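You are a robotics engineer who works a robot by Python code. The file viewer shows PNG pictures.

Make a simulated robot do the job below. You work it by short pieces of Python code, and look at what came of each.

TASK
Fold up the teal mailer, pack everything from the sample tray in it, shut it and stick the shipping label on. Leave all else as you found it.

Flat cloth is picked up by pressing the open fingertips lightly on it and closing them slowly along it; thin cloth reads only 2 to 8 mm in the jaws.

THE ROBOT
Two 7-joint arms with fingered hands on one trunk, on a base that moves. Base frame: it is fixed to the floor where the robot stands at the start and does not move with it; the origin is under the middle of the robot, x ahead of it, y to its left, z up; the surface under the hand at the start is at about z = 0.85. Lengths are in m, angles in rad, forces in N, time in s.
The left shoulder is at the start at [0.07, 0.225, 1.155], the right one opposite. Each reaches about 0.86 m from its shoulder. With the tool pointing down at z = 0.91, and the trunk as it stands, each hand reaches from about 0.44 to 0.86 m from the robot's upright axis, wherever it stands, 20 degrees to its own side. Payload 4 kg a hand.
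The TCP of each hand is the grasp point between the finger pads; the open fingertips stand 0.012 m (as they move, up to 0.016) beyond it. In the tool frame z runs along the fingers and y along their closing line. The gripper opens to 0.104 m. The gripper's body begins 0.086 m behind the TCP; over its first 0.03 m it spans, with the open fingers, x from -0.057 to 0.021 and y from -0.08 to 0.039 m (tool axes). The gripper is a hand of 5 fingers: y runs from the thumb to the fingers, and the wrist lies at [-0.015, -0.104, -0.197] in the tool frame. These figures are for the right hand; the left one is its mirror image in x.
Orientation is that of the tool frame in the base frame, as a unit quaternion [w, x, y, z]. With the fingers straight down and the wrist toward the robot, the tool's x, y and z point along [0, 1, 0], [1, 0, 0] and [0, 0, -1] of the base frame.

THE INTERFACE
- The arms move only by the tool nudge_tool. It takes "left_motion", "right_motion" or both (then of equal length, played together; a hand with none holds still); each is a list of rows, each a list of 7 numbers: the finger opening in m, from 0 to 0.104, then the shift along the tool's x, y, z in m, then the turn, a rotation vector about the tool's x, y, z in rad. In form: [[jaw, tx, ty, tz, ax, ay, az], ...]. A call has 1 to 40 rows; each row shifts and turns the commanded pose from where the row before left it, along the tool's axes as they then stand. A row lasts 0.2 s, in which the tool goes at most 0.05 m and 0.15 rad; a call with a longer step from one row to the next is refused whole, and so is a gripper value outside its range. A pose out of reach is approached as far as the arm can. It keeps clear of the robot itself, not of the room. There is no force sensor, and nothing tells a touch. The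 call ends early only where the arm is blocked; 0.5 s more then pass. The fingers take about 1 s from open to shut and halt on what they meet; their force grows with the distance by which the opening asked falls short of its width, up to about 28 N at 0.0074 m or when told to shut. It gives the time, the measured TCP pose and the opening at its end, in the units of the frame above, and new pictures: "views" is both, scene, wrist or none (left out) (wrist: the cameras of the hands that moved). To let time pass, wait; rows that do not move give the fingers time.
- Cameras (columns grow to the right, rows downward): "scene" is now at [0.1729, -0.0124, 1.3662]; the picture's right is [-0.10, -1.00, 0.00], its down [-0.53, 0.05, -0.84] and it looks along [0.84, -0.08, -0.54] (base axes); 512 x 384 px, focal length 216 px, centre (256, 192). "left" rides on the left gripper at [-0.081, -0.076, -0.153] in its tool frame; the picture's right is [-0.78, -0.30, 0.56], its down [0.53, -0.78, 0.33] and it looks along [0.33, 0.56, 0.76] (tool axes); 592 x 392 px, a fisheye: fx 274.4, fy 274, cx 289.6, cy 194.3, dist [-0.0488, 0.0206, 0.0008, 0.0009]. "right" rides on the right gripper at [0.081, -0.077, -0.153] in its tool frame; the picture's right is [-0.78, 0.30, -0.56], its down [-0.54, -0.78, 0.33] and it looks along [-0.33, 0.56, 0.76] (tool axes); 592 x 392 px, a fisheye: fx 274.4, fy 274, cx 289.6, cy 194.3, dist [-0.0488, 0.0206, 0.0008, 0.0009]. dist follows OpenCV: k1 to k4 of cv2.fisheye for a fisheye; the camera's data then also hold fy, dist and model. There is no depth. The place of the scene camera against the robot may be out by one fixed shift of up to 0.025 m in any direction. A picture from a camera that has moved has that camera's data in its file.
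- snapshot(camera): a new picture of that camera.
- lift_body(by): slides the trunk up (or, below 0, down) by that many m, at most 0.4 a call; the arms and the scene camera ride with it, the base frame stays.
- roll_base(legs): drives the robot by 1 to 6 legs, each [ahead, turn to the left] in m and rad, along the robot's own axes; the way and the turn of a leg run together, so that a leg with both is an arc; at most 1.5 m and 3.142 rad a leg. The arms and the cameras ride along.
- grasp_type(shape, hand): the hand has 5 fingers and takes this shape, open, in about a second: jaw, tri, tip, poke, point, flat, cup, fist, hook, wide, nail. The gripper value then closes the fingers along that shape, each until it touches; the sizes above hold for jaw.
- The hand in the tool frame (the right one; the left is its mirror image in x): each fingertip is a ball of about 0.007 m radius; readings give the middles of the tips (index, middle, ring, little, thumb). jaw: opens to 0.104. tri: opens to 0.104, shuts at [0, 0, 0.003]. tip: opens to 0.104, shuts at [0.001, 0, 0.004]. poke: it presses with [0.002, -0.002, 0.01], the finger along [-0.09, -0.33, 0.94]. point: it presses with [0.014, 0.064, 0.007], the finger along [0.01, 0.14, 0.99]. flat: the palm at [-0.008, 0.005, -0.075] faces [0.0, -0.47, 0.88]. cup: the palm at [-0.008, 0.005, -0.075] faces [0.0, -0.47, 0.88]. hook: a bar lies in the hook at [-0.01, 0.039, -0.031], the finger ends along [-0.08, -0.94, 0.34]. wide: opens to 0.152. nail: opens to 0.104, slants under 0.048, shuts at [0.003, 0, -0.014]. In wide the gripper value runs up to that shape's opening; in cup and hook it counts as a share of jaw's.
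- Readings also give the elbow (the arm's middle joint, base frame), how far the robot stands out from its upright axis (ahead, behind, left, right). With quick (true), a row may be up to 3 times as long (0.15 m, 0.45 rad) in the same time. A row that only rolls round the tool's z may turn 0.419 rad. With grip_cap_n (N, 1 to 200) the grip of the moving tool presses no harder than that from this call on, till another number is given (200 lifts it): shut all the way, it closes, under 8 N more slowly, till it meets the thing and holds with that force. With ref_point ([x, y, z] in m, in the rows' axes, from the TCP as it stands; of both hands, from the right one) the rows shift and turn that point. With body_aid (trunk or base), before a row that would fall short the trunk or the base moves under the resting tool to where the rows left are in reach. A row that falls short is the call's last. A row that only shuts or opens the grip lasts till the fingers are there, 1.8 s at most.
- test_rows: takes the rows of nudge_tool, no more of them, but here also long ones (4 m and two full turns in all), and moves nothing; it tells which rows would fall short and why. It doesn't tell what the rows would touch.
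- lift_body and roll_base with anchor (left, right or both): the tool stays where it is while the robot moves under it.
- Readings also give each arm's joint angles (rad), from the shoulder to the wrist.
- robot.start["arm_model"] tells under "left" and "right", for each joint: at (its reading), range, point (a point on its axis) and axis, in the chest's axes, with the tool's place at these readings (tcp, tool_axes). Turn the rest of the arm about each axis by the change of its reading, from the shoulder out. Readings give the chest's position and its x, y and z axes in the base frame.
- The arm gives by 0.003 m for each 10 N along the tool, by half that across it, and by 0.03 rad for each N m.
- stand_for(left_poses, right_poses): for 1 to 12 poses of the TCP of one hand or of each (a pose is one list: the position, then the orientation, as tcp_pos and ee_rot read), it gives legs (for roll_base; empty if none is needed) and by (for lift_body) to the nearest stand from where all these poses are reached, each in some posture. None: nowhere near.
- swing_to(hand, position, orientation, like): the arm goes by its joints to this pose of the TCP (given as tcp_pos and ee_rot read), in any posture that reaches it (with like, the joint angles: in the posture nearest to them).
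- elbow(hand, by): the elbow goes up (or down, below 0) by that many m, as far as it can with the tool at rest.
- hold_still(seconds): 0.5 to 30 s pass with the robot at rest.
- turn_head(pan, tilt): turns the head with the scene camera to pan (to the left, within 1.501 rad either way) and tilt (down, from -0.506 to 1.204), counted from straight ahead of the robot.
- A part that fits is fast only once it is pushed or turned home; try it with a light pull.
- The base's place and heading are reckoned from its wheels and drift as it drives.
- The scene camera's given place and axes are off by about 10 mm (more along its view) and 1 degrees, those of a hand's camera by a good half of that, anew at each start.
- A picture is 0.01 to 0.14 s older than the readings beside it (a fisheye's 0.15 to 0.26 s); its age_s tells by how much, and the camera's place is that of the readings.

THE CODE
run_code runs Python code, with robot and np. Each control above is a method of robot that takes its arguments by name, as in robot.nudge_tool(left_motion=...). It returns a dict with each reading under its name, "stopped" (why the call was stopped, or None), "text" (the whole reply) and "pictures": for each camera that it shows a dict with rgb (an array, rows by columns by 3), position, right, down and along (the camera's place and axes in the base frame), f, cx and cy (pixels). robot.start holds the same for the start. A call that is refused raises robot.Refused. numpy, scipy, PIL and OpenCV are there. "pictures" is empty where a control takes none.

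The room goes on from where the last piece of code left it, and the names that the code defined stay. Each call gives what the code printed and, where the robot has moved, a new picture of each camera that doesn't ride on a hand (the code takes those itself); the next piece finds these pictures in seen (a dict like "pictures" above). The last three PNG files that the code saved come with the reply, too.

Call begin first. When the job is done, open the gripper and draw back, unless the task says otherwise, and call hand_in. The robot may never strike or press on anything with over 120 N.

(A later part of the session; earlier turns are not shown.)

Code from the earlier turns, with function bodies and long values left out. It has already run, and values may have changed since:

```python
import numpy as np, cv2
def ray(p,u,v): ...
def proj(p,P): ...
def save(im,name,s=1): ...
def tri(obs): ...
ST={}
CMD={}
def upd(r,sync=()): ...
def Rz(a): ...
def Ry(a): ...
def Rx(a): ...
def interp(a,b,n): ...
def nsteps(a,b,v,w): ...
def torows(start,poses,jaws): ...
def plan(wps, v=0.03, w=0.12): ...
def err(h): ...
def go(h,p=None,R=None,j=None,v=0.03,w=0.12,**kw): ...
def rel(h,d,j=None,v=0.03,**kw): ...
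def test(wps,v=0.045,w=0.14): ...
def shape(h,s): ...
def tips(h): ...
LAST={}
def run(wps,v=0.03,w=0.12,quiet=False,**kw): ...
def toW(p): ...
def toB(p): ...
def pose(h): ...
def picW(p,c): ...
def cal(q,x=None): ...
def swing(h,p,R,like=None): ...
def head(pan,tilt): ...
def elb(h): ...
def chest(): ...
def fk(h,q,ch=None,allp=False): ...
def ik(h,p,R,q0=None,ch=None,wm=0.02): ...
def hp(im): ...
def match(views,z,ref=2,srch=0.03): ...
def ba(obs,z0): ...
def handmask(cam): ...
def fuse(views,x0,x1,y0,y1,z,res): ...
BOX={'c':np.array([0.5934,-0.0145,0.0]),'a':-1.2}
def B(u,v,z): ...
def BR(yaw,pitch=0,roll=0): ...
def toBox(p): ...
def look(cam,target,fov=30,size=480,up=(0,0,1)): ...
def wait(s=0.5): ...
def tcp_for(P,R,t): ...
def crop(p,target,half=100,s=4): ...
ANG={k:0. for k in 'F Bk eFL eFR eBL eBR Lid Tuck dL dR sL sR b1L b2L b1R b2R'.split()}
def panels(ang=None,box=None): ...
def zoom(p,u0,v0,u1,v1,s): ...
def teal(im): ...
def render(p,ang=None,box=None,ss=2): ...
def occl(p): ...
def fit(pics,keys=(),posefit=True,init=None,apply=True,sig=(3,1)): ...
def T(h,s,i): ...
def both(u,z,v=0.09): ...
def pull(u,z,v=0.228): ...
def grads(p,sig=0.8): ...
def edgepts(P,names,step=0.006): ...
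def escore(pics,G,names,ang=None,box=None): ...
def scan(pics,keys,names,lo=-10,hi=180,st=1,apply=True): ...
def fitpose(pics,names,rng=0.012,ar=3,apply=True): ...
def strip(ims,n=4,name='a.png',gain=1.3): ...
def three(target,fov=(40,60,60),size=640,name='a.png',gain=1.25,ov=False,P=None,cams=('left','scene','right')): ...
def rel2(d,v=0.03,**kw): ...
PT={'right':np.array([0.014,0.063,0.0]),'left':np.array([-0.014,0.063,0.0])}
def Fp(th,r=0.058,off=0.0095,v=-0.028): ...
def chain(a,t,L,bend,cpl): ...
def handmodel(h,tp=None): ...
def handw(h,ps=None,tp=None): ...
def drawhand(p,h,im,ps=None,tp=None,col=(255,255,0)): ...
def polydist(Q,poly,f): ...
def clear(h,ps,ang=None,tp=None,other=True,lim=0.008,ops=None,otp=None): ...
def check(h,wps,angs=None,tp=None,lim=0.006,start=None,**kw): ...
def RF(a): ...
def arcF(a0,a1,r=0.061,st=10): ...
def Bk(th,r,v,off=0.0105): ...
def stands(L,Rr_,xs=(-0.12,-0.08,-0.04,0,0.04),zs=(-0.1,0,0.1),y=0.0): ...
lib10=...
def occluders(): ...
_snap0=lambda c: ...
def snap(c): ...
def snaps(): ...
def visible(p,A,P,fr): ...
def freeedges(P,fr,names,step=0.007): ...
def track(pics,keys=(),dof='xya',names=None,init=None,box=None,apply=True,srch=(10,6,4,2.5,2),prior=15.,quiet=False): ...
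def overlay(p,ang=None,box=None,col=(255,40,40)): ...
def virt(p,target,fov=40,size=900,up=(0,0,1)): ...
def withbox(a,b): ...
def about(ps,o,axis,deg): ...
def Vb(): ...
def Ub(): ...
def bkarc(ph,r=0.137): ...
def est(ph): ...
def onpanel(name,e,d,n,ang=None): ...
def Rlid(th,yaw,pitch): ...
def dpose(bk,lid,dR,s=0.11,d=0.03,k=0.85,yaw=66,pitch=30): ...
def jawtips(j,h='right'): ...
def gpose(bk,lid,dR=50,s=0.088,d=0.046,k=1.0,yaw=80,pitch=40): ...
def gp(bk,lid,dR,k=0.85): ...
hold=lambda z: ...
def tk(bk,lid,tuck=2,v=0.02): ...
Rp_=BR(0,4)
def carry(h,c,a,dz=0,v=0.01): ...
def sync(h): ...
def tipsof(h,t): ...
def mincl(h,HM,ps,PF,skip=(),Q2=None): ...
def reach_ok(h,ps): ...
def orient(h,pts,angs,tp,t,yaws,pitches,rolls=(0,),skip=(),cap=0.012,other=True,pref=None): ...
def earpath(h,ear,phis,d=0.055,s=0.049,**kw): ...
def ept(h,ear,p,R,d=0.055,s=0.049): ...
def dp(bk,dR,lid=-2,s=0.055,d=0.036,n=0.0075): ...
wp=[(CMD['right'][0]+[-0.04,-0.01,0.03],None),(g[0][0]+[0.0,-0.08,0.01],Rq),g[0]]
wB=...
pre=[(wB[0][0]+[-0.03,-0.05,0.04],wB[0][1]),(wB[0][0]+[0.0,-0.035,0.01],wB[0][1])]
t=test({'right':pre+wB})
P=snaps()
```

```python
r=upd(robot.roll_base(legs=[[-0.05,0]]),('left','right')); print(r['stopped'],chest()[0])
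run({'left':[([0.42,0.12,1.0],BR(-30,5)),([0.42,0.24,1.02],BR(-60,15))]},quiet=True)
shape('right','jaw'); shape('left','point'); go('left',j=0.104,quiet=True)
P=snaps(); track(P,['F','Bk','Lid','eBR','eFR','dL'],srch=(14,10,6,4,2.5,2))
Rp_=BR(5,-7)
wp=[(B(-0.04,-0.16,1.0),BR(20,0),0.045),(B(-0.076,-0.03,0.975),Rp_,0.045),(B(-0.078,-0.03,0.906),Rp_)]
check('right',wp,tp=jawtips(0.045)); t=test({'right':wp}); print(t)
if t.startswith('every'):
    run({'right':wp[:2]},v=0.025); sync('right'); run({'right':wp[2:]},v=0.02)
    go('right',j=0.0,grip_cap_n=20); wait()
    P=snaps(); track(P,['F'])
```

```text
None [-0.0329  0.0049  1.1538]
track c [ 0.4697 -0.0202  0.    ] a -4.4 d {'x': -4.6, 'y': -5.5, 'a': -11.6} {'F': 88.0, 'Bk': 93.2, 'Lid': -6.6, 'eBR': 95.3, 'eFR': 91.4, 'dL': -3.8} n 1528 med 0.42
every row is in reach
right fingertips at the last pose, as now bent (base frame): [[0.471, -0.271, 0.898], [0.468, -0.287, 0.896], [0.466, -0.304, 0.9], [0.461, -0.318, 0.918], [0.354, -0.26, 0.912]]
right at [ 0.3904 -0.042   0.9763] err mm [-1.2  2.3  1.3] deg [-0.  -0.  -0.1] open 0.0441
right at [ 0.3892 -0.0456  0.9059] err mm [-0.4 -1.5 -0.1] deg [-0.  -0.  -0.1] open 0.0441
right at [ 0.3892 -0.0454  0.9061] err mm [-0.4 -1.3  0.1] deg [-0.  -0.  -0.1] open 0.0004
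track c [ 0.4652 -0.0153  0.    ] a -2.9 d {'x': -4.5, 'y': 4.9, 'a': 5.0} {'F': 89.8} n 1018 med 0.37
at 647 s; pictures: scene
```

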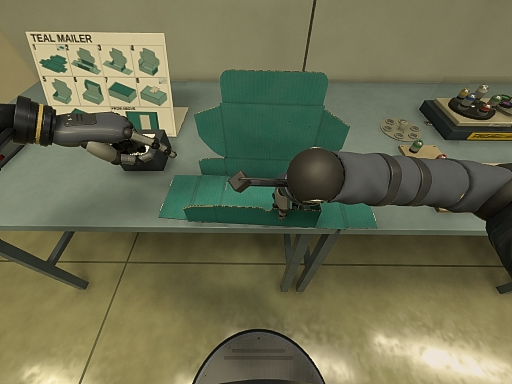

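```python
carry('right',[0.47,-0.075],0.0); rel('right',[0,0,-0.004],v=0.003); wait()
P=snaps(); track(P,['F','Bk','Lid','eBR','eFR','dL'])
phis=[-15,0,15,30,45,60,80,100,120,137]
wF,aF=earpath('left','eFL',phis,d=0.057,s=0.036,yaws=range(-90,-44,15),pitches=range(10,41,10),pref=(-70,30,0),cap=0.007)
ANG['eFL']=94
wB,aB=earpath('left','eBL',phis,d=0.058,s=0.016,yaws=range(-105,-59,15),pitches=range(-10,31,10),rolls=(0,-15,-30),pref=(-80,15,0),cap=0.007)
ANG['eFL']=0
pre=[(wF[0][0]+[0.0,0.05,0.07],wF[0][1]),(wF[0][0]+[-0.01,0.01,0.04],wF[0][1])]
check('left',pre+wF[:1]); check('left',wF,aF,start=wF[0],lim=0.000); t=test({'left':pre+wF}); print(t)
```

```text
right at [ 0.3959 -0.1079  0.9062] err mm [-0.1 -0.3  0.2] deg [ 0.1 -0.3 -0.1] open 0.0
right at [ 0.3962 -0.1089  0.9038] err mm [ 0.2 -1.3  1.8] deg [ 0.1 -0.5 -0.1] open 0.0
track c [ 0.4517 -0.0861  0.    ] a -2.0 d {'x': -18.3, 'y': -11.1, 'a': -6.8} {'F': 110.0, 'Bk': 78.1, 'Lid': 8.2, 'eBR': 106.4, 'eFR': 90.2, 'dL': -16.6} n 610 med 0.47
[((-75, 30, 0), 21, 'eFL:idx2'), ((-75, 30, 0), 7, 'eFL:idx2'), ((-75, 30, 0), 9, 'eFL:idx2'), ((-75, 30, 0), 9, 'iL:mid1'), ((-75, 20, 0), 9, 'eFL:idx2'), ((-75, 20, 0), 8, 'eFL:idx2'), ((-75, 20, 0), 7, 'eFL:idx2'), ((-90, 20, 0), 5, 'eFL:idx2'), ((-90, 20, 0), 2, 'eFL:idx2'), ((-90, 30, 0), 0, 'sL:mid1')]
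[((-75, 0, -15), 5, 'table:idx3'), ((-75, 0, -30), 6, 'eBL:idx2'), ((-75, 0, -30), 6, 'eBL:idx2'), ((-75, 0, -30), 6, 'eBL:idx2'), ((-75, 0, -30), 6, 'eBL:idx2'), ((-75, 10, -30), 7, 'eBL:idx2'), ((-75, 20, -15), 6, 'eBL:idx2'), ((-75, 20, 0), 6, 'eBL:idx2'), ((-75, 20, 0), 7, 'eBL:idx2'), ((-75, 20, 0), 7, 'eBL:idx2')]
 wp 7 {'eFL:idx3': 0}
 wp 9 {'eFL:idx3': 0}
every row is in reach
left fingertips at the last pose, as now bent (base frame): [[0.462, -0.233, 0.871], [0.502, -0.149, 0.886], [0.518, -0.148, 0.889], [0.53, -0.148, 0.893], [0.466, -0.191, 0.879]]
at 650 s; pictures: scene
```

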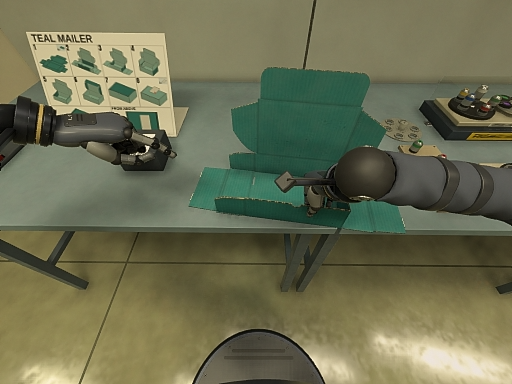

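```python
lib10=lib10.replace("    if not quiet: print('track","    LAST['inl']=int(((rr>0)&(rr<0.6)).sum())\n    if not quiet: print('track"); open('lib10.py','w').write(lib10); exec(lib10)
def locate(P,keys=(),init=None,das=(-8,-4,0,4,8),dxy=((0,0),)):
    best=None
    for da in das:
        for dx,dy in dxy:
            b={'c':BOX['c']+[dx,dy,0],'a':BOX['a']+da}
            a,b=track(P,[],box=b,init=init,apply=False,quiet=True,srch=(16,10,6,3),prior=30)
            if best is None or LAST['inl']>best[0]: best=(LAST['inl'],b)
    return track(P,keys,box=best[1],init=init,srch=(8,6,4,2.5,2))
BOX.update(c=np.array([0.47,-0.075,0]),a=0.); ANG.update(F=90,Bk=90,Lid=-4,eBR=94,eFR=94,dL=0,dR=30)
locate(P,['F','Bk','Lid','eBR','eFR','dL'])
three(B(0.0,0.05,0.9),fov=(60,70,90),P=P,ov=True);
```

```text
track c [ 0.4734 -0.0886  0.    ] a -8.3 d {'x': 0.7, 'y': 0.0, 'a': 0.7} {'F': 91.0, 'Bk': 92.1, 'Lid': -3.9, 'eBR': 99.7, 'eFR': 95.8, 'dL': -1.2} n 1044 med 0.37
at 650 s; pictures: a.png
```

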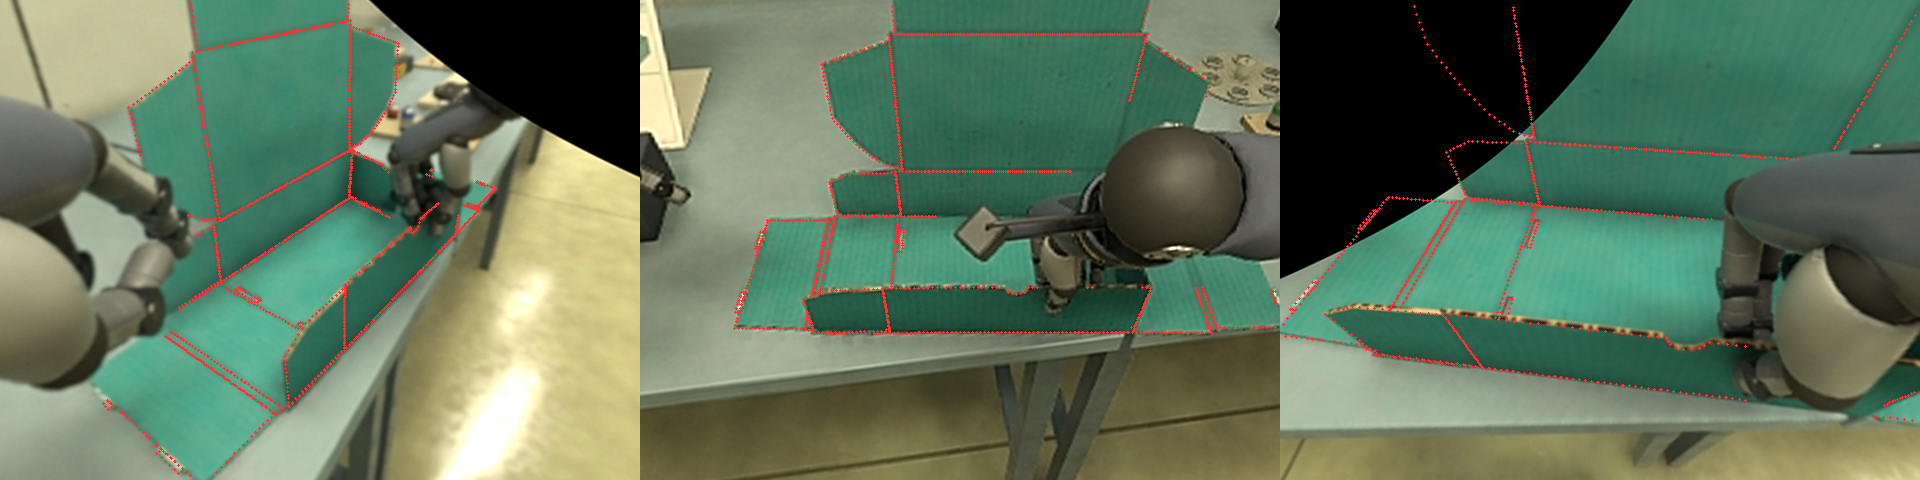

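```python
rel('right',[0,0,0.004],v=0.003,quiet=True); carry('right',[0.472,-0.078],0.0); rel('right',[0,0,-0.005],v=0.003); wait()
P=snaps(); locate(P,['F','Bk','Lid','eBR','eFR'],das=(-6,-3,0))
wF,aF=earpath('left','eFL',phis,d=0.057,s=0.04,yaws=range(-90,-44,15),pitches=range(20,41,10),pref=(-70,30,0),cap=0.007)
pre=[(wF[0][0]+[0.0,0.05,0.07],wF[0][1]),(wF[0][0]+[-0.01,0.01,0.04],wF[0][1])]
check('left',pre+wF[:1]); check('left',wF,aF,start=wF[0],lim=-0.001); t=test({'left':pre+wF}); print(t)
if t.startswith('every') and LAST['inl']>550:
    run({'left':pre},quiet=True); sync('left'); run({'left':wF[:5]},v=0.008); wait()
    P=snaps(); track(P,['F','eFL'],init={'eFL':43},srch=(14,10,6,4,2.5,2),prior=25)
    three(B(-0.04,0.12,0.89),fov=(45,70,70),P=P,ov=True);
```

```text
right at [ 0.3972 -0.1097  0.905 ] err mm [-1.  -1.7 -1. ] deg [-0.  -0.5 -0. ] open 0.0
right at [ 0.3965 -0.109   0.9045] err mm [-1.6 -0.9  3.5] deg [ 0.  -0.4 -0. ] open 0.0
track c [ 0.4714 -0.0798  0.    ] a -3.5 d {'x': -0.0, 'y': 0.1, 'a': -0.0} {'F': 91.1, 'Bk': 91.7, 'Lid': -3.3, 'eBR': 99.2, 'eFR': 109.5} n 1081 med 0.37
[((-60, 40, 0), 15, 'table:mid1'), ((-60, 40, 0), 5, 'eFL:idx2'), ((-60, 40, 0), 8, 'eFL:idx2'), ((-75, 40, 0), 8, 'eFL:idx2'), ((-75, 40, 0), 9, 'eFL:idx2'), ((-75, 40, 0), 11, 'eFL:idx2'), ((-75, 40, 0), 11, 'iL:mid2'), ((-75, 40, 0), 10, 'eFL:idx2'), ((-75, 40, 0), 8, 'eFL:idx2'), ((-75, 40, 0), 6, 'eFL:idx2')]
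every row is in reach
left fingertips at the last pose, as now bent (base frame): [[0.476, -0.227, 0.893], [0.495, -0.136, 0.891], [0.511, -0.131, 0.894], [0.523, -0.127, 0.898], [0.47, -0.186, 0.893]]
left at [0.4377 0.1391 0.8503] err mm [-2.5 -0.9 -0.6] deg [-0.2 -0.3 -0.1] open 0.0959
track c [ 0.4718 -0.0784  0.    ] a -2.1 d {'x': 0.4, 'y': 1.4, 'a': 4.4} {'F': 91.4, 'eFL': 46.5} n 920 med 0.41
at 662 s; pictures: scene, a.png
```

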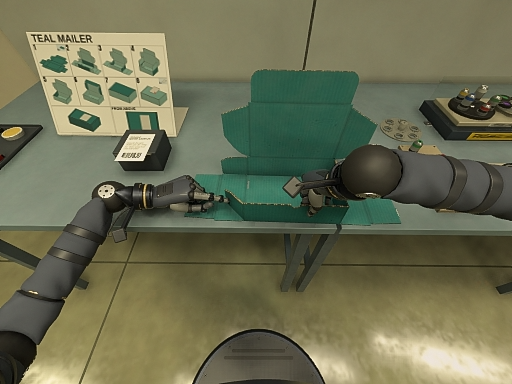

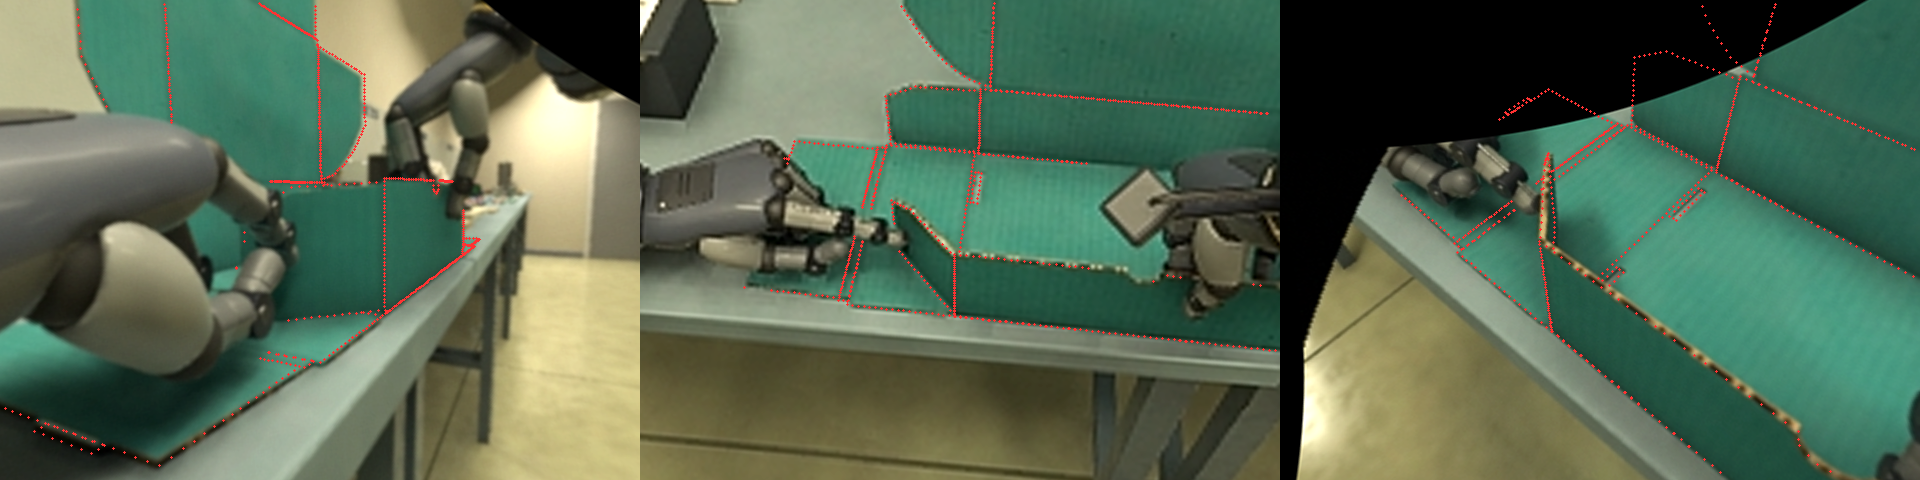

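```python
ANG.update(eFR=95,eBR=95)
Re=wF[-1][1]
run({'left':[ept('left','eFL',p,Re,0.057,0.04) for p in (60,80,100,120,137)]},v=0.008); wait()
P=snaps(); track(P,['F','eFL'],init={'eFL':133},srch=(14,10,6,4,2.5,2),prior=25)
run({'left':[ept('left','eFL',p,Re,0.057,0.04) for p in (120,100,75)]+[(ept('left','eFL',75,Re,0.057,0.04)[0]+[0,0.03,0.03],None)]},v=0.012,quiet=True); wait()
P=snaps(); track(P,['F','eFL','Bk','Lid'],init={'eFL':95})
wB,aB=earpath('left','eBL',phis,d=0.058,s=0.017,yaws=range(-105,-59,15),pitches=range(-10,31,10),rolls=(0,-15,-30),pref=(-80,15,0),cap=0.007)
pre=[(wB[0][0]+[-0.05,0.05,0.04],wB[0][1]),(wB[0][0]+[0.0,0.03,0.01],wB[0][1])]
check('left',pre+wB[:1]); check('left',wB,aB,start=wB[0],lim=-0.001); t=test({'left':pre+wB}); print(t)
```

```text
left at [0.4464 0.0572 0.8505] err mm [-1.2 -0.6  0.1] deg [-0.1 -0.1 -0. ] open 0.0
track c [ 0.4719 -0.0785  0.    ] a -2.2 d {'x': 0.1, 'y': -0.1, 'a': -0.2} {'F': 91.5, 'eFL': 139.5} n 918 med 0.41
track c [ 0.4713 -0.0787  0.    ] a -2.2 d {'x': -0.6, 'y': -0.2, 'a': 0.1} {'F': 92.0, 'eFL': 98.0, 'Bk': 91.7, 'Lid': -3.9} n 989 med 0.40
[((-75, 0, -15), 12, 'eBL:th3'), ((-75, 0, -15), 6, 'eBL:idx2'), ((-75, 10, -15), 6, 'eBL:idx2'), ((-75, 10, -15), 7, 'eBL:idx2'), ((-75, 10, -15), 7, 'eBL:idx2'), ((-75, 10, -15), 6, 'eBL:idx2'), ((-75, 20, 0), 6, 'eBL:idx2'), ((-75, 20, 0), 6, 'eBL:idx2'), ((-60, 20, 0), 5, 'eBL:idx2'), ((-60, 20, 0), 4, 'eFL:th3')]
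every row is in reach
left fingertips at the last pose, as now bent (base frame): [[0.534, -0.239, 0.868], [0.528, -0.151, 0.896], [0.542, -0.143, 0.9], [0.553, -0.137, 0.905], [0.518, -0.203, 0.881]]
at 669 s; pictures: scene
```

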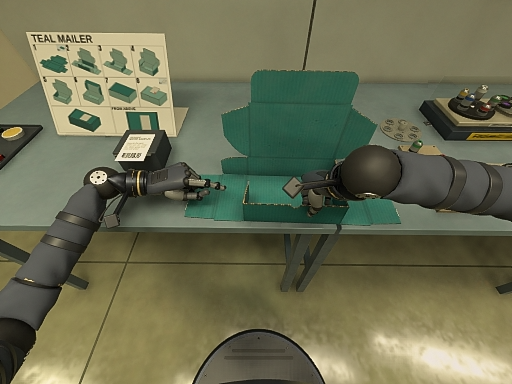

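```python
run({'left':pre},quiet=True,v=0.025); sync('left'); run({'left':wB[:5]},v=0.008); wait()
P=snaps(); track(P,['F','Bk','Lid','eBL'],init={'eBL':42,'Bk':91},srch=(14,10,6,4,2.5,2),prior=25)
three(B(0.05,0.14,0.89),fov=(45,70,70),P=P,ov=True);
```

```text
left at [0.523  0.1534 0.8525] err mm [ 0.9  3.1 -1. ] deg [ 0.1 -0.3  0.1] open 0.0961
track c [ 0.4709 -0.0797  0.    ] a -2.0 d {'x': -0.3, 'y': -0.9, 'a': 0.4} {'F': 92.4, 'Bk': 93.2, 'Lid': -2.6, 'eBL': 43.4} n 940 med 0.41
at 675 s; pictures: scene, a.png
```

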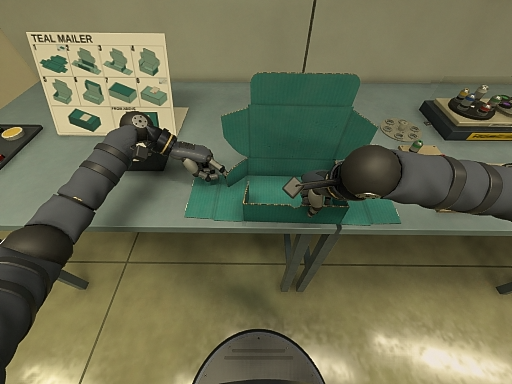

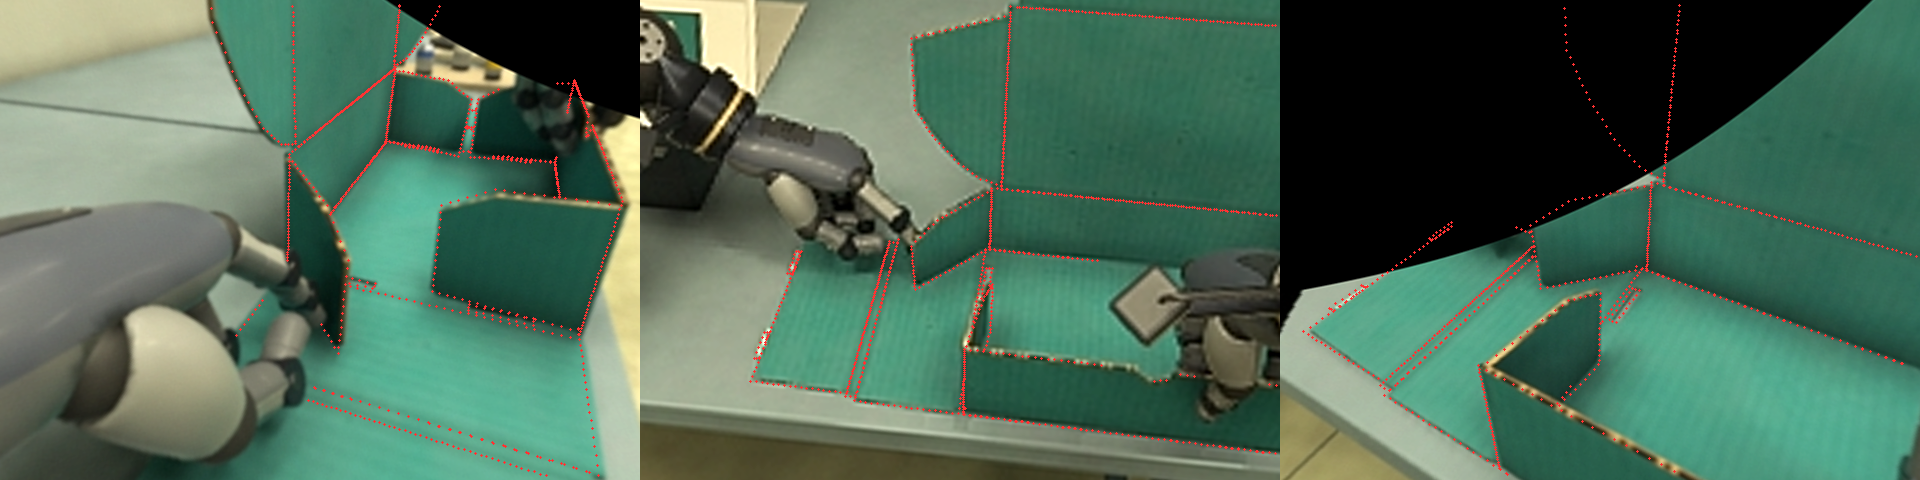

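```python
Re=BR(-72,20)
run({'left':wB[5:7]+[ept('left','eBL',p,Re,0.058,0.017) for p in (100,120,136)]},v=0.008); wait()
P=snaps(); track(P,['F','Bk','Lid','eBL'],init={'eBL':133},srch=(14,10,6,4,2.5,2),prior=25)
run({'left':[ept('left','eBL',p,Re,0.058,0.018) for p in (120,100,75)]+[(ept('left','eBL',75,Re,0.058,0.018)[0]+[0,0.05,0.05],None)]},v=0.012,quiet=True); wait(1)
P=snaps(); track(P,['F','Bk','Lid','eBL','eFL','dL'],init={'eBL':95},srch=(14,10,6,4,2.5,2),prior=25)
three(B(0.0,0.1,0.9),fov=(50,70,80),P=P,ov=True);
```

```text
left at [0.5021 0.0665 0.8445] err mm [ 0.7  1.5 -0.2] deg [-0.  -0.3 -0.2] open 0.0961
track c [ 0.471  -0.0776  0.    ] a -2.0 d {'x': 0.1, 'y': 2.0, 'a': 0.0} {'F': 93.4, 'Bk': 92.2, 'Lid': -1.2, 'eBL': 138.3} n 927 med 0.42
track c [ 0.4712 -0.0788  0.    ] a -2.0 d {'x': 0.2, 'y': -1.1, 'a': 0.1} {'F': 92.8, 'Bk': 92.6, 'Lid': -1.9, 'eBL': 95.6, 'eFL': 97.4, 'dL': -1.4} n 1085 med 0.37
at 683 s; pictures: scene, a.png
```

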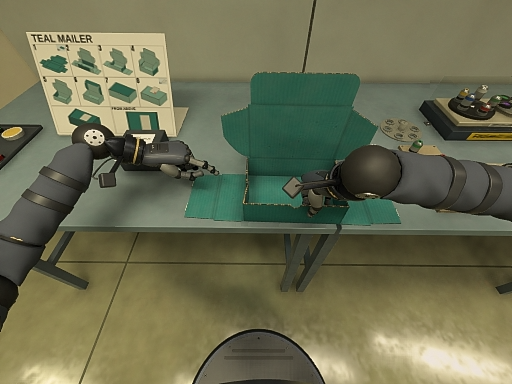

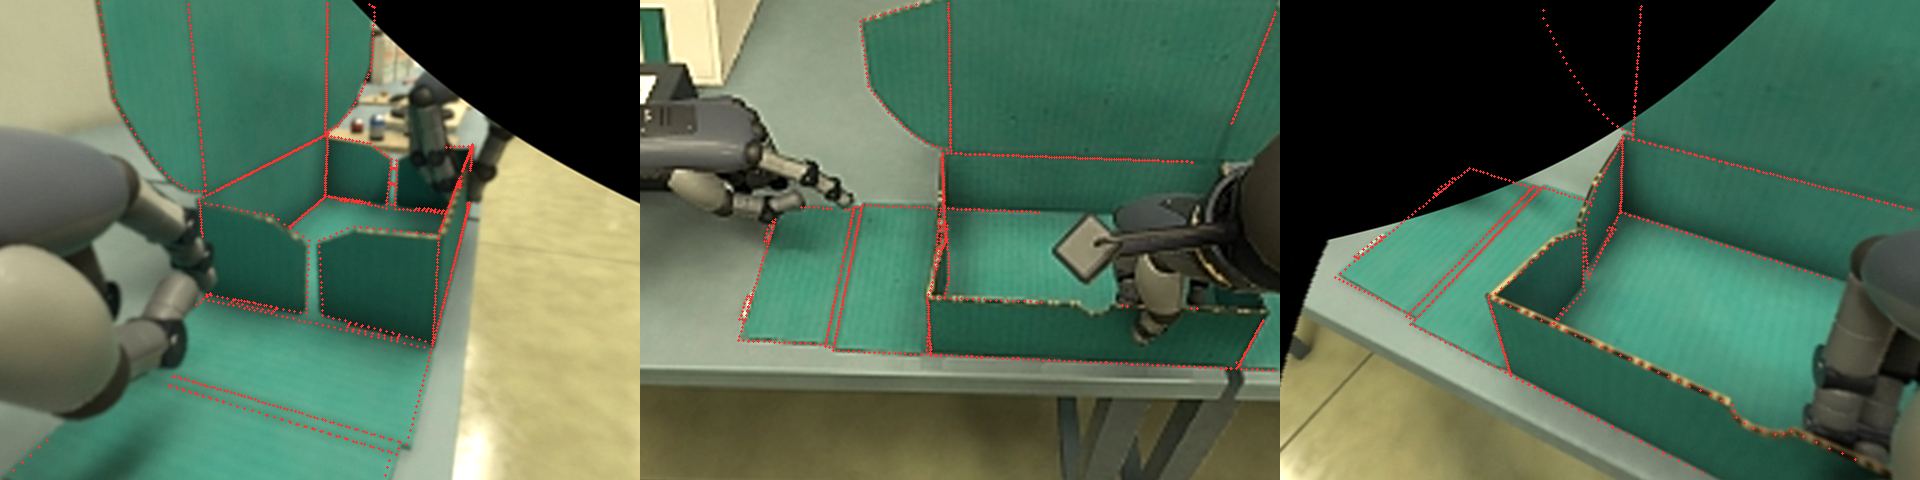

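```python
go('left',[0.40,0.25,0.99],BR(-60,35),quiet=True)
rel('right',[0,0,0.005],v=0.003,quiet=True); carry('right',[0.466,-0.064],13.0); rel('right',[0,0,-0.005],v=0.003); wait()
P=snaps(); locate(P,['F','Bk','Lid'],das=(-6,-3,0))
print(np.round(panels()[0]['iL'],3),np.round(panels()[0]['F'][:2],3))
three(B(0.0,0.1,0.9),fov=(60,70,80),P=P,ov=True);
```

```text
right at [ 0.4031 -0.1111  0.9055] err mm [ 0.1  0.1 -0.5] deg [-0.3 -0.4 -0.1] open 0.0
right at [ 0.4021 -0.1123  0.9024] err mm [-0.9 -1.1  1.4] deg [-0.1 -0.3 -0.3] open 0.0
track c [ 0.465  -0.0621  0.    ] a 14.5 d {'x': 0.2, 'y': 0.3, 'a': 0.1} {'F': 94.2, 'Bk': 93.2, 'Lid': -2.3} n 1147 med 0.42
[[0.342 0.117 0.852]
 [0.485 0.154 0.852]
 [0.467 0.222 0.852]
 [0.325 0.185 0.852]] [[ 0.419 -0.198  0.852]
 [ 0.359  0.034  0.852]]
at 689 s; pictures: scene, a.png
```

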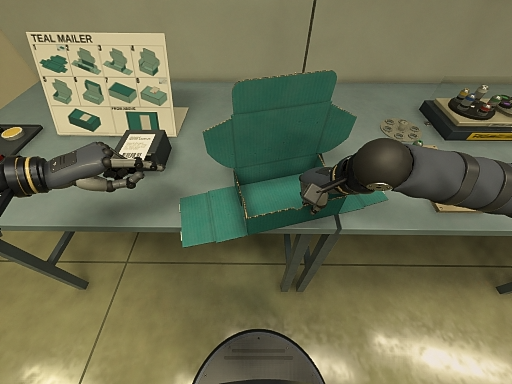

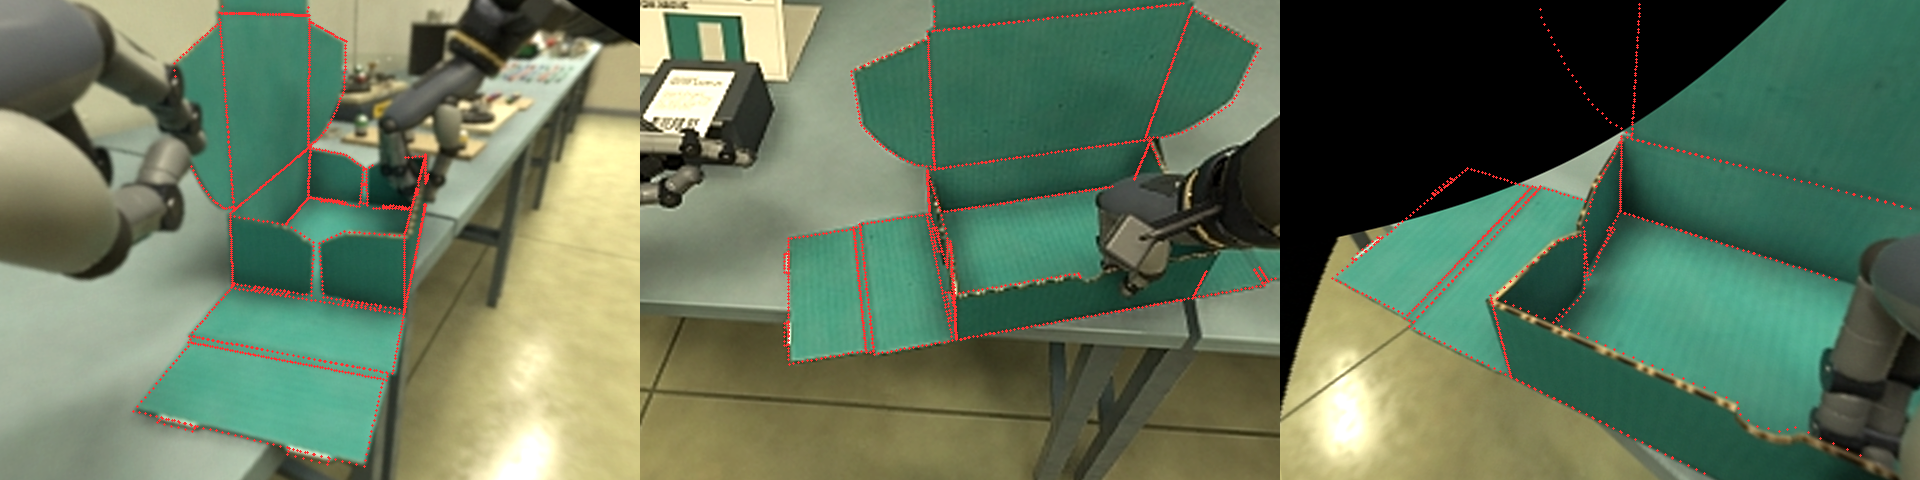

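```python
Rq=BR(-50,35)
def lp(bk,lid,n=0.0075,e=0.085,d=0.05,h='left'): 
    A={'Bk':bk,'Lid':lid}; return (tcp_for(onpanel('Lid',e,d,n,A),Rq,PT[h]),Rq),A
g=lp(93,-2,n=0.035); seq=[lp(93,-2),lp(85,-3),lp(74,-5)]
check('left',[g[0]]); check('left',[s[0] for s in seq],[s[1] for s in seq],start=g[0],lim=-0.001); t=test({'left':[g[0]]+[s[0] for s in seq]}); print(t)
if t.startswith('every'):
    run({'left':[g[0]]},quiet=True); sync('left'); run({'left':[s[0] for s in seq]},v=0.01); wait()
    P=snaps(); track(P,['F','Bk','Lid'],init=seq[-1][1],srch=(14,10,6,4,2.5,2),prior=25)
    run({'left':[lp(90,-2,n=0.03)[0]]},v=0.012,quiet=True); wait(1)
    P=snaps(); track(P,['F','Bk','Lid','dL','eBL'],init={'Bk':87},srch=(14,10,6,4,2.5,2),prior=25)
```

```text
every row is in reach
left fingertips at the last pose, as now bent (base frame): [[0.587, -0.199, 0.971], [0.539, -0.121, 0.978], [0.547, -0.107, 0.981], [0.553, -0.096, 0.985], [0.554, -0.174, 0.976]]
left at [0.5169 0.0886 0.9367] err mm [ 0.6 -0.6  1.3] deg [ 0.2 -0.3 -0.1] open 0.0958
track c [ 0.4644 -0.0619  0.    ] a 14.6 d {'x': -0.6, 'y': 0.1, 'a': 0.3} {'F': 94.9, 'Bk': 71.5, 'Lid': 0.2} n 1041 med 0.40
track c [ 0.4643 -0.0624  0.    ] a 14.6 d {'x': -0.1, 'y': -0.5, 'a': -0.1} {'F': 94.4, 'Bk': 82.1, 'Lid': 0.8, 'dL': 4.9, 'eBL': 94.8} n 983 med 0.45
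at 696 s; pictures: scene
```

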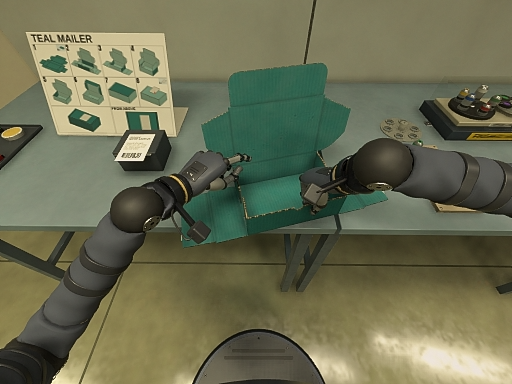

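```python
def sideA(sd,al,be): return {'s'+sd:al,'b1'+sd:be/2,'b2'+sd:be/2}
def rodpts(sd,L,e=-0.053,d=0.05):
    return [onpanel('i'+sd,e,d,-0.0105,sideA(sd,a,b)) for a,b in L],[sideA(sd,max(a,0),b) for a,b in L]
Lr=[(-6,0),(0,4),(15,10),(35,14),(55,14),(75,14),(90,16),(90,40),(90,65),(90,90)]
pts,an=rodpts('L',Lr)
wR=orient('left',pts,an,ST['left_fingertips'],PT['left'],yaws=range(-75,1,15),pitches=range(40,81,10),rolls=(0,),skip=[('iL','idx3')],pref=(-40,55,0),cap=0.008)
pre=[(CMD['left'][0]+[-0.05,0.12,0.0],None),(wR[0][0]+[-0.03,0.06,0.07],wR[0][1]),(wR[0][0]+[-0.035,0.045,0.0],wR[0][1])]
check('left',pre+wR[:1]); check('left',wR,an,start=wR[0],lim=0.001); t=test({'left':pre+wR}); print(t)
```

```text
[((-60, 80, 0), 10, 'iL:idx2'), ((-60, 80, 0), -2, 'iL:idx2'), ((-60, 80, 0), 4, 'iL:idx2'), ((-45, 80, 0), 8, 'iL:idx2'), ((-45, 70, 0), 10, 'iL:idx2'), ((-45, 70, 0), 13, 'iL:idx2'), ((-45, 70, 0), 14, 'iL:idx2'), ((-30, 60, 0), 10, 'iL:th3'), ((-15, 50, 0), 11, 'iL:th3'), ((-15, 50, 0), 10, 'iL:th3')]
 wp 1 {'iL:idx2': -2, 'iL:idx3': -1}
 wp 2 {'iL:idx2': -1, 'iL:idx3': 0}
 wp 3 {'iL:idx3': 1}
 wp 4 {'iL:idx3': 1}
 wp 5 {'iL:idx3': 0}
 wp 6 {'iL:idx3': 0}
 wp 7 {'iL:idx3': 0}
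 wp 8 {'iL:idx3': 0}
 wp 9 {'iL:idx3': -1}
left hand would fall short: row 12 (row 12: the arm would meet the robot's body; short by 0.014 m and 0.157 rad; another posture of the arm reaches the last pose; with body_aid the robot looks for a place from which the rows are in reach)
left fingertips at the last pose, as now bent (base frame): [[0.424, -0.237, 0.941], [0.341, -0.2, 0.925], [0.339, -0.183, 0.926], [0.337, -0.171, 0.93], [0.384, -0.234, 0.935]]
at 696 s; pictures: scene
```

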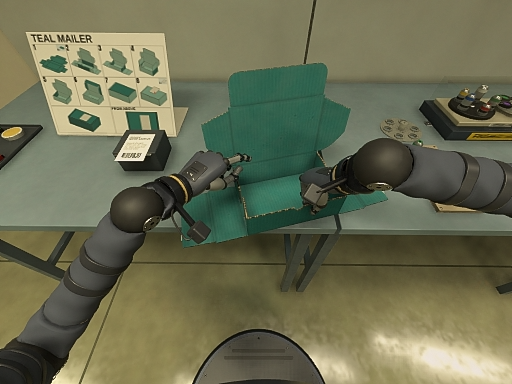

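```python
wR=orient('left',pts,an,ST['left_fingertips'],PT['left'],yaws=range(-75,-44,15),pitches=range(10,81,10),rolls=(0,),skip=[('iL','idx3')],pref=(-50,55,0),cap=0.008)
pre=[(CMD['left'][0]+[-0.05,0.12,0.0],None),(wR[0][0]+[-0.03,0.06,0.07],wR[0][1]),(wR[0][0]+[-0.035,0.045,0.0],wR[0][1])]
check('left',pre+wR[:1]); t=test({'left':pre+wR}); print(t)
if t.startswith('every'):
    run({'left':pre},quiet=True); sync('left'); run({'left':wR[:4]},v=0.01); wait()
    P=snaps(); track(P,['F','Bk','sL','b1L+b2L'],init=an[3],srch=(14,10,6,4,2.5,2),prior=25)
    three(B(0.0,0.14,0.9),fov=(55,70,90),P=P,ov=True);
```

```text
[((-60, 80, 0), 10, 'iL:idx2'), ((-60, 80, 0), -2, 'iL:idx2'), ((-60, 80, 0), 4, 'iL:idx2'), ((-60, 70, 0), 7, 'iL:idx2'), ((-60, 60, 0), 10, 'iL:idx2'), ((-60, 60, 0), 14, 'iL:idx2'), ((-60, 60, 0), 16, 'iL:idx2'), ((-75, 50, 0), 18, 'iL:idx2'), ((-75, 40, 0), 12, 'bL:mid1'), ((-75, 20, 0), 7, 'bL:mid1')]
every row is in reach
left fingertips at the last pose, as now bent (base frame): [[0.425, -0.236, 0.942], [0.416, -0.149, 0.972], [0.43, -0.14, 0.976], [0.441, -0.134, 0.98], [0.407, -0.201, 0.956]]
left at [0.3489 0.1719 0.8709] err mm [-1.   0.3  0.1] deg [-0.  -0.2 -0.1] open 0.0958
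track c [ 0.4638 -0.0634  0.    ] a 15.2 d {'x': -0.4, 'y': -1.0, 'a': 2.0} {'F': 92.1, 'Bk': 82.5, 'sL': 37.9, 'b1L+b2L': 5.9} n 968 med 0.36
at 705 s; pictures: scene, a.png
```

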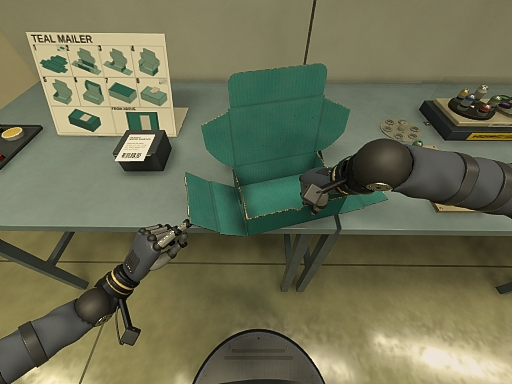

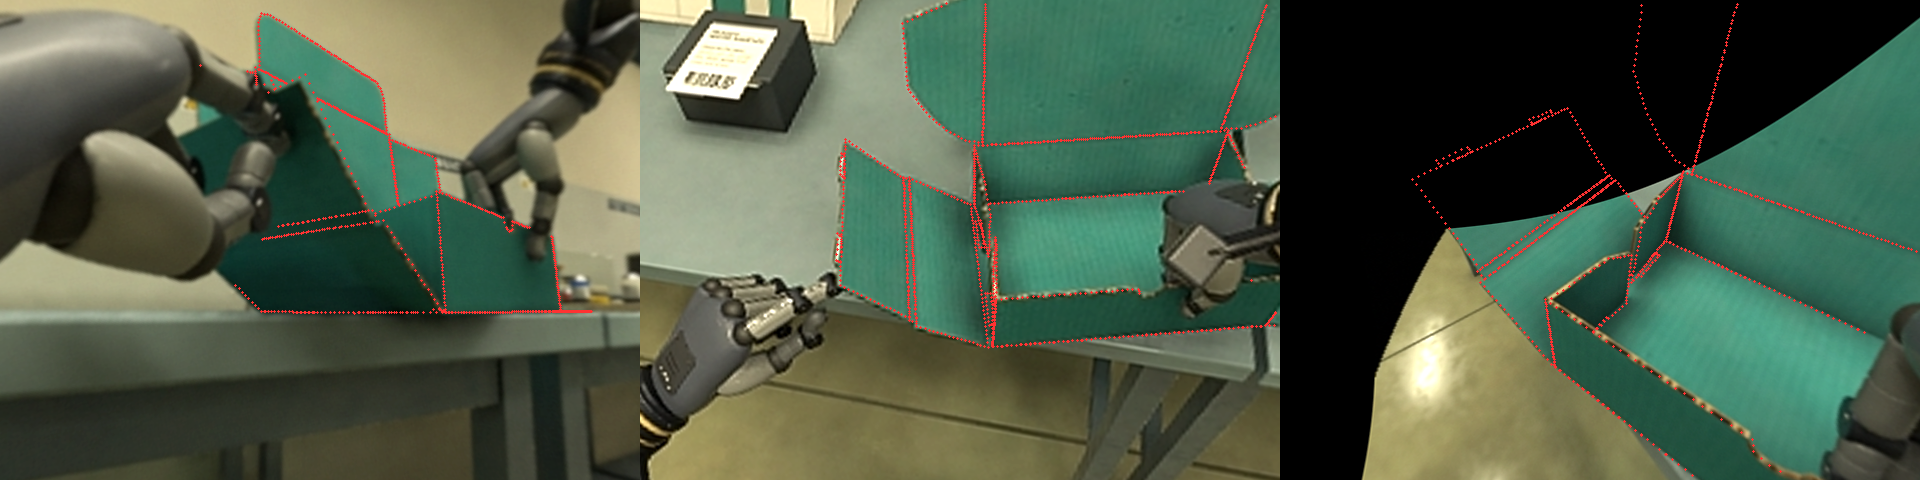

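```python
def rodp(h,sd,al,be,R,e=-0.03,d=0.05): return (tcp_for(onpanel('i'+sd,e,d,-0.0105,sideA(sd,al,be)),R,PT[h]),R)
seq=[(rodp('left','L',55,13,BR(-65,62),-0.045),sideA('L',55,13)),(rodp('left','L',73,13,BR(-72,58),-0.035),sideA('L',73,13)),(rodp('left','L',90,16,BR(-75,55)),sideA('L',90,16))]
check('left',[s[0] for s in seq],[s[1] for s in seq],lim=-0.001)
run({'left':[s[0] for s in seq]},v=0.01); wait()
P=snaps(); track(P,['F','Bk','Lid','sL','b1L+b2L','dL'],init=seq[-1][1],srch=(14,10,6,4,2.5,2),prior=25)
three(B(0.0,0.11,0.93),fov=(55,70,90),P=P,ov=True);
```

```text
left at [0.3973 0.08   0.9322] err mm [-0.4 -1.2 -0.1] deg [0.1 0.  0. ] open 0.0958
track c [ 0.464  -0.0619  0.    ] a 15.2 d {'x': 0.2, 'y': 1.4, 'a': -0.2} {'F': 91.5, 'Bk': 86.0, 'Lid': -4.0, 'sL': 93.4, 'b1L+b2L': 4.3, 'dL': -5.5} n 842 med 0.45
at 709 s; pictures: scene, a.png
```

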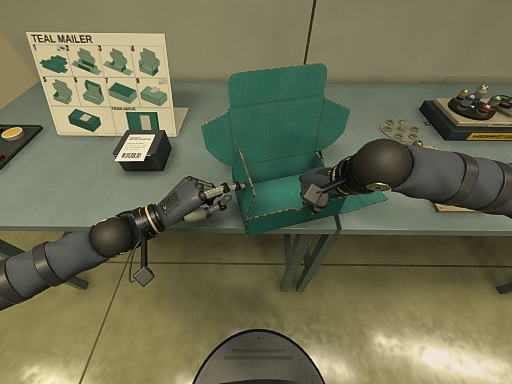

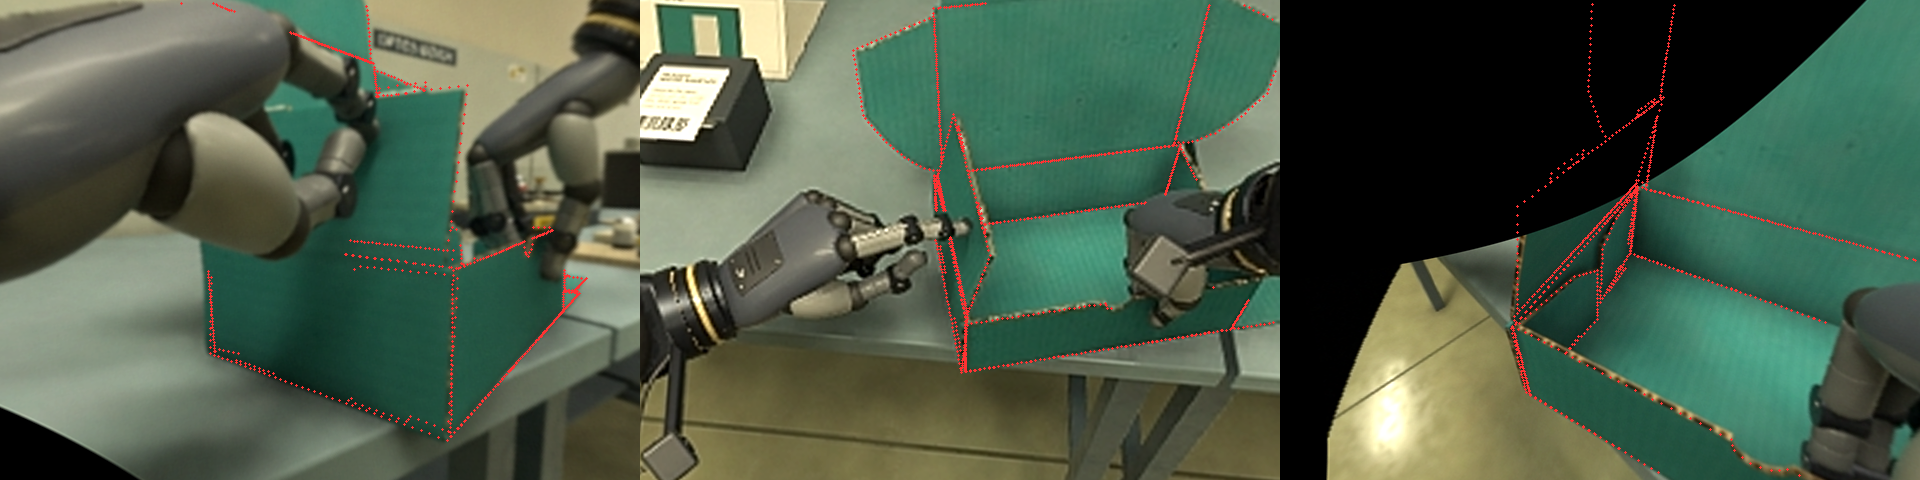

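```python
seq=[(rodp('left','L',93,30,BR(-75,52),-0.025),sideA('L',93,30)),(rodp('left','L',93,48,BR(-78,46),-0.02),sideA('L',93,48)),(rodp('left','L',93,66,BR(-80,36),-0.02),sideA('L',93,66)),(rodp('left','L',93,85,BR(-80,20),-0.02),sideA('L',93,85))]
check('left',[s[0] for s in seq],[s[1] for s in seq],lim=-0.001)
run({'left':[s[0] for s in seq[:2]]},v=0.008); wait()
P=snaps(); track(P,['F','Bk','sL','b1L+b2L'],init=seq[1][1],srch=(14,10,6,4,2.5,2),prior=25)
three(B(0.0,0.10,0.93),fov=(50,70,90),P=P,ov=True);
```

```text
left at [0.4144 0.059  0.9287] err mm [-0.9  0.   2.3] deg [-0.3 -0.3 -0.3] open 0.0002
track c [ 0.4634 -0.0616  0.    ] a 15.2 d {'x': -0.6, 'y': 0.3, 'a': 0.1} {'F': 92.0, 'Bk': 85.8, 'sL': 91.5, 'b1L+b2L': 23.9} n 833 med 0.42
at 711 s; pictures: scene, a.png
```

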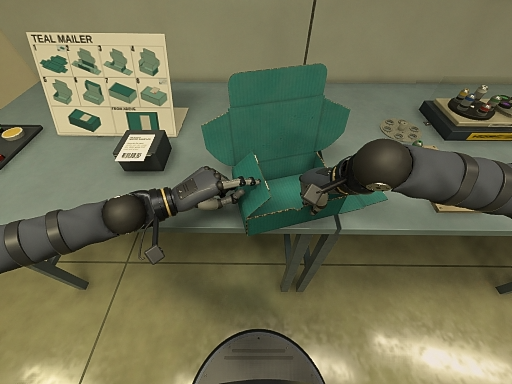

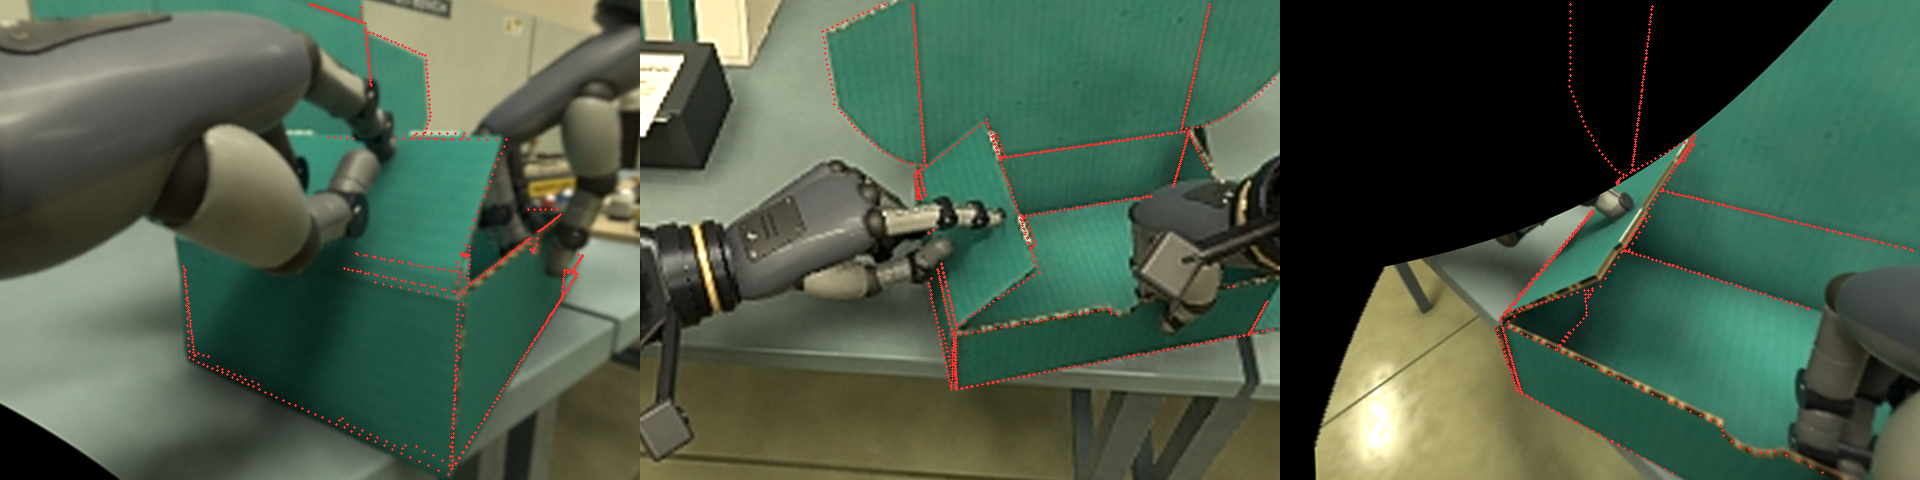

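```python
run({'left':[s[0] for s in seq[2:]]+[rodp('left','L',92,97,BR(-80,8),-0.02)]},v=0.008); wait()
P=snaps(); track(P,['F','Bk','sL','b1L','b2L'],init=sideA('L',91,95),srch=(14,10,6,4,2.5,2),prior=25)
three(B(-0.03,0.10,0.92),fov=(35,50,60),P=P,ov=False);
three(B(-0.03,0.10,0.92),fov=(35,50,60),P=P,ov=True,name='b.png');
```

```text
left at [0.4122 0.0557 0.9258] err mm [-1.2 -1.6  1.6] deg [-0.  -0.3 -0. ] open 0.0001
track c [ 0.4625 -0.0615  0.    ] a 15.4 d {'x': -0.9, 'y': 0.1, 'a': 0.7} {'F': 95.9, 'Bk': 85.8, 'sL': 90.6, 'b1L': 50.3, 'b2L': 42.4} n 785 med 0.45
at 713 s; pictures: scene, a.png, b.png
```

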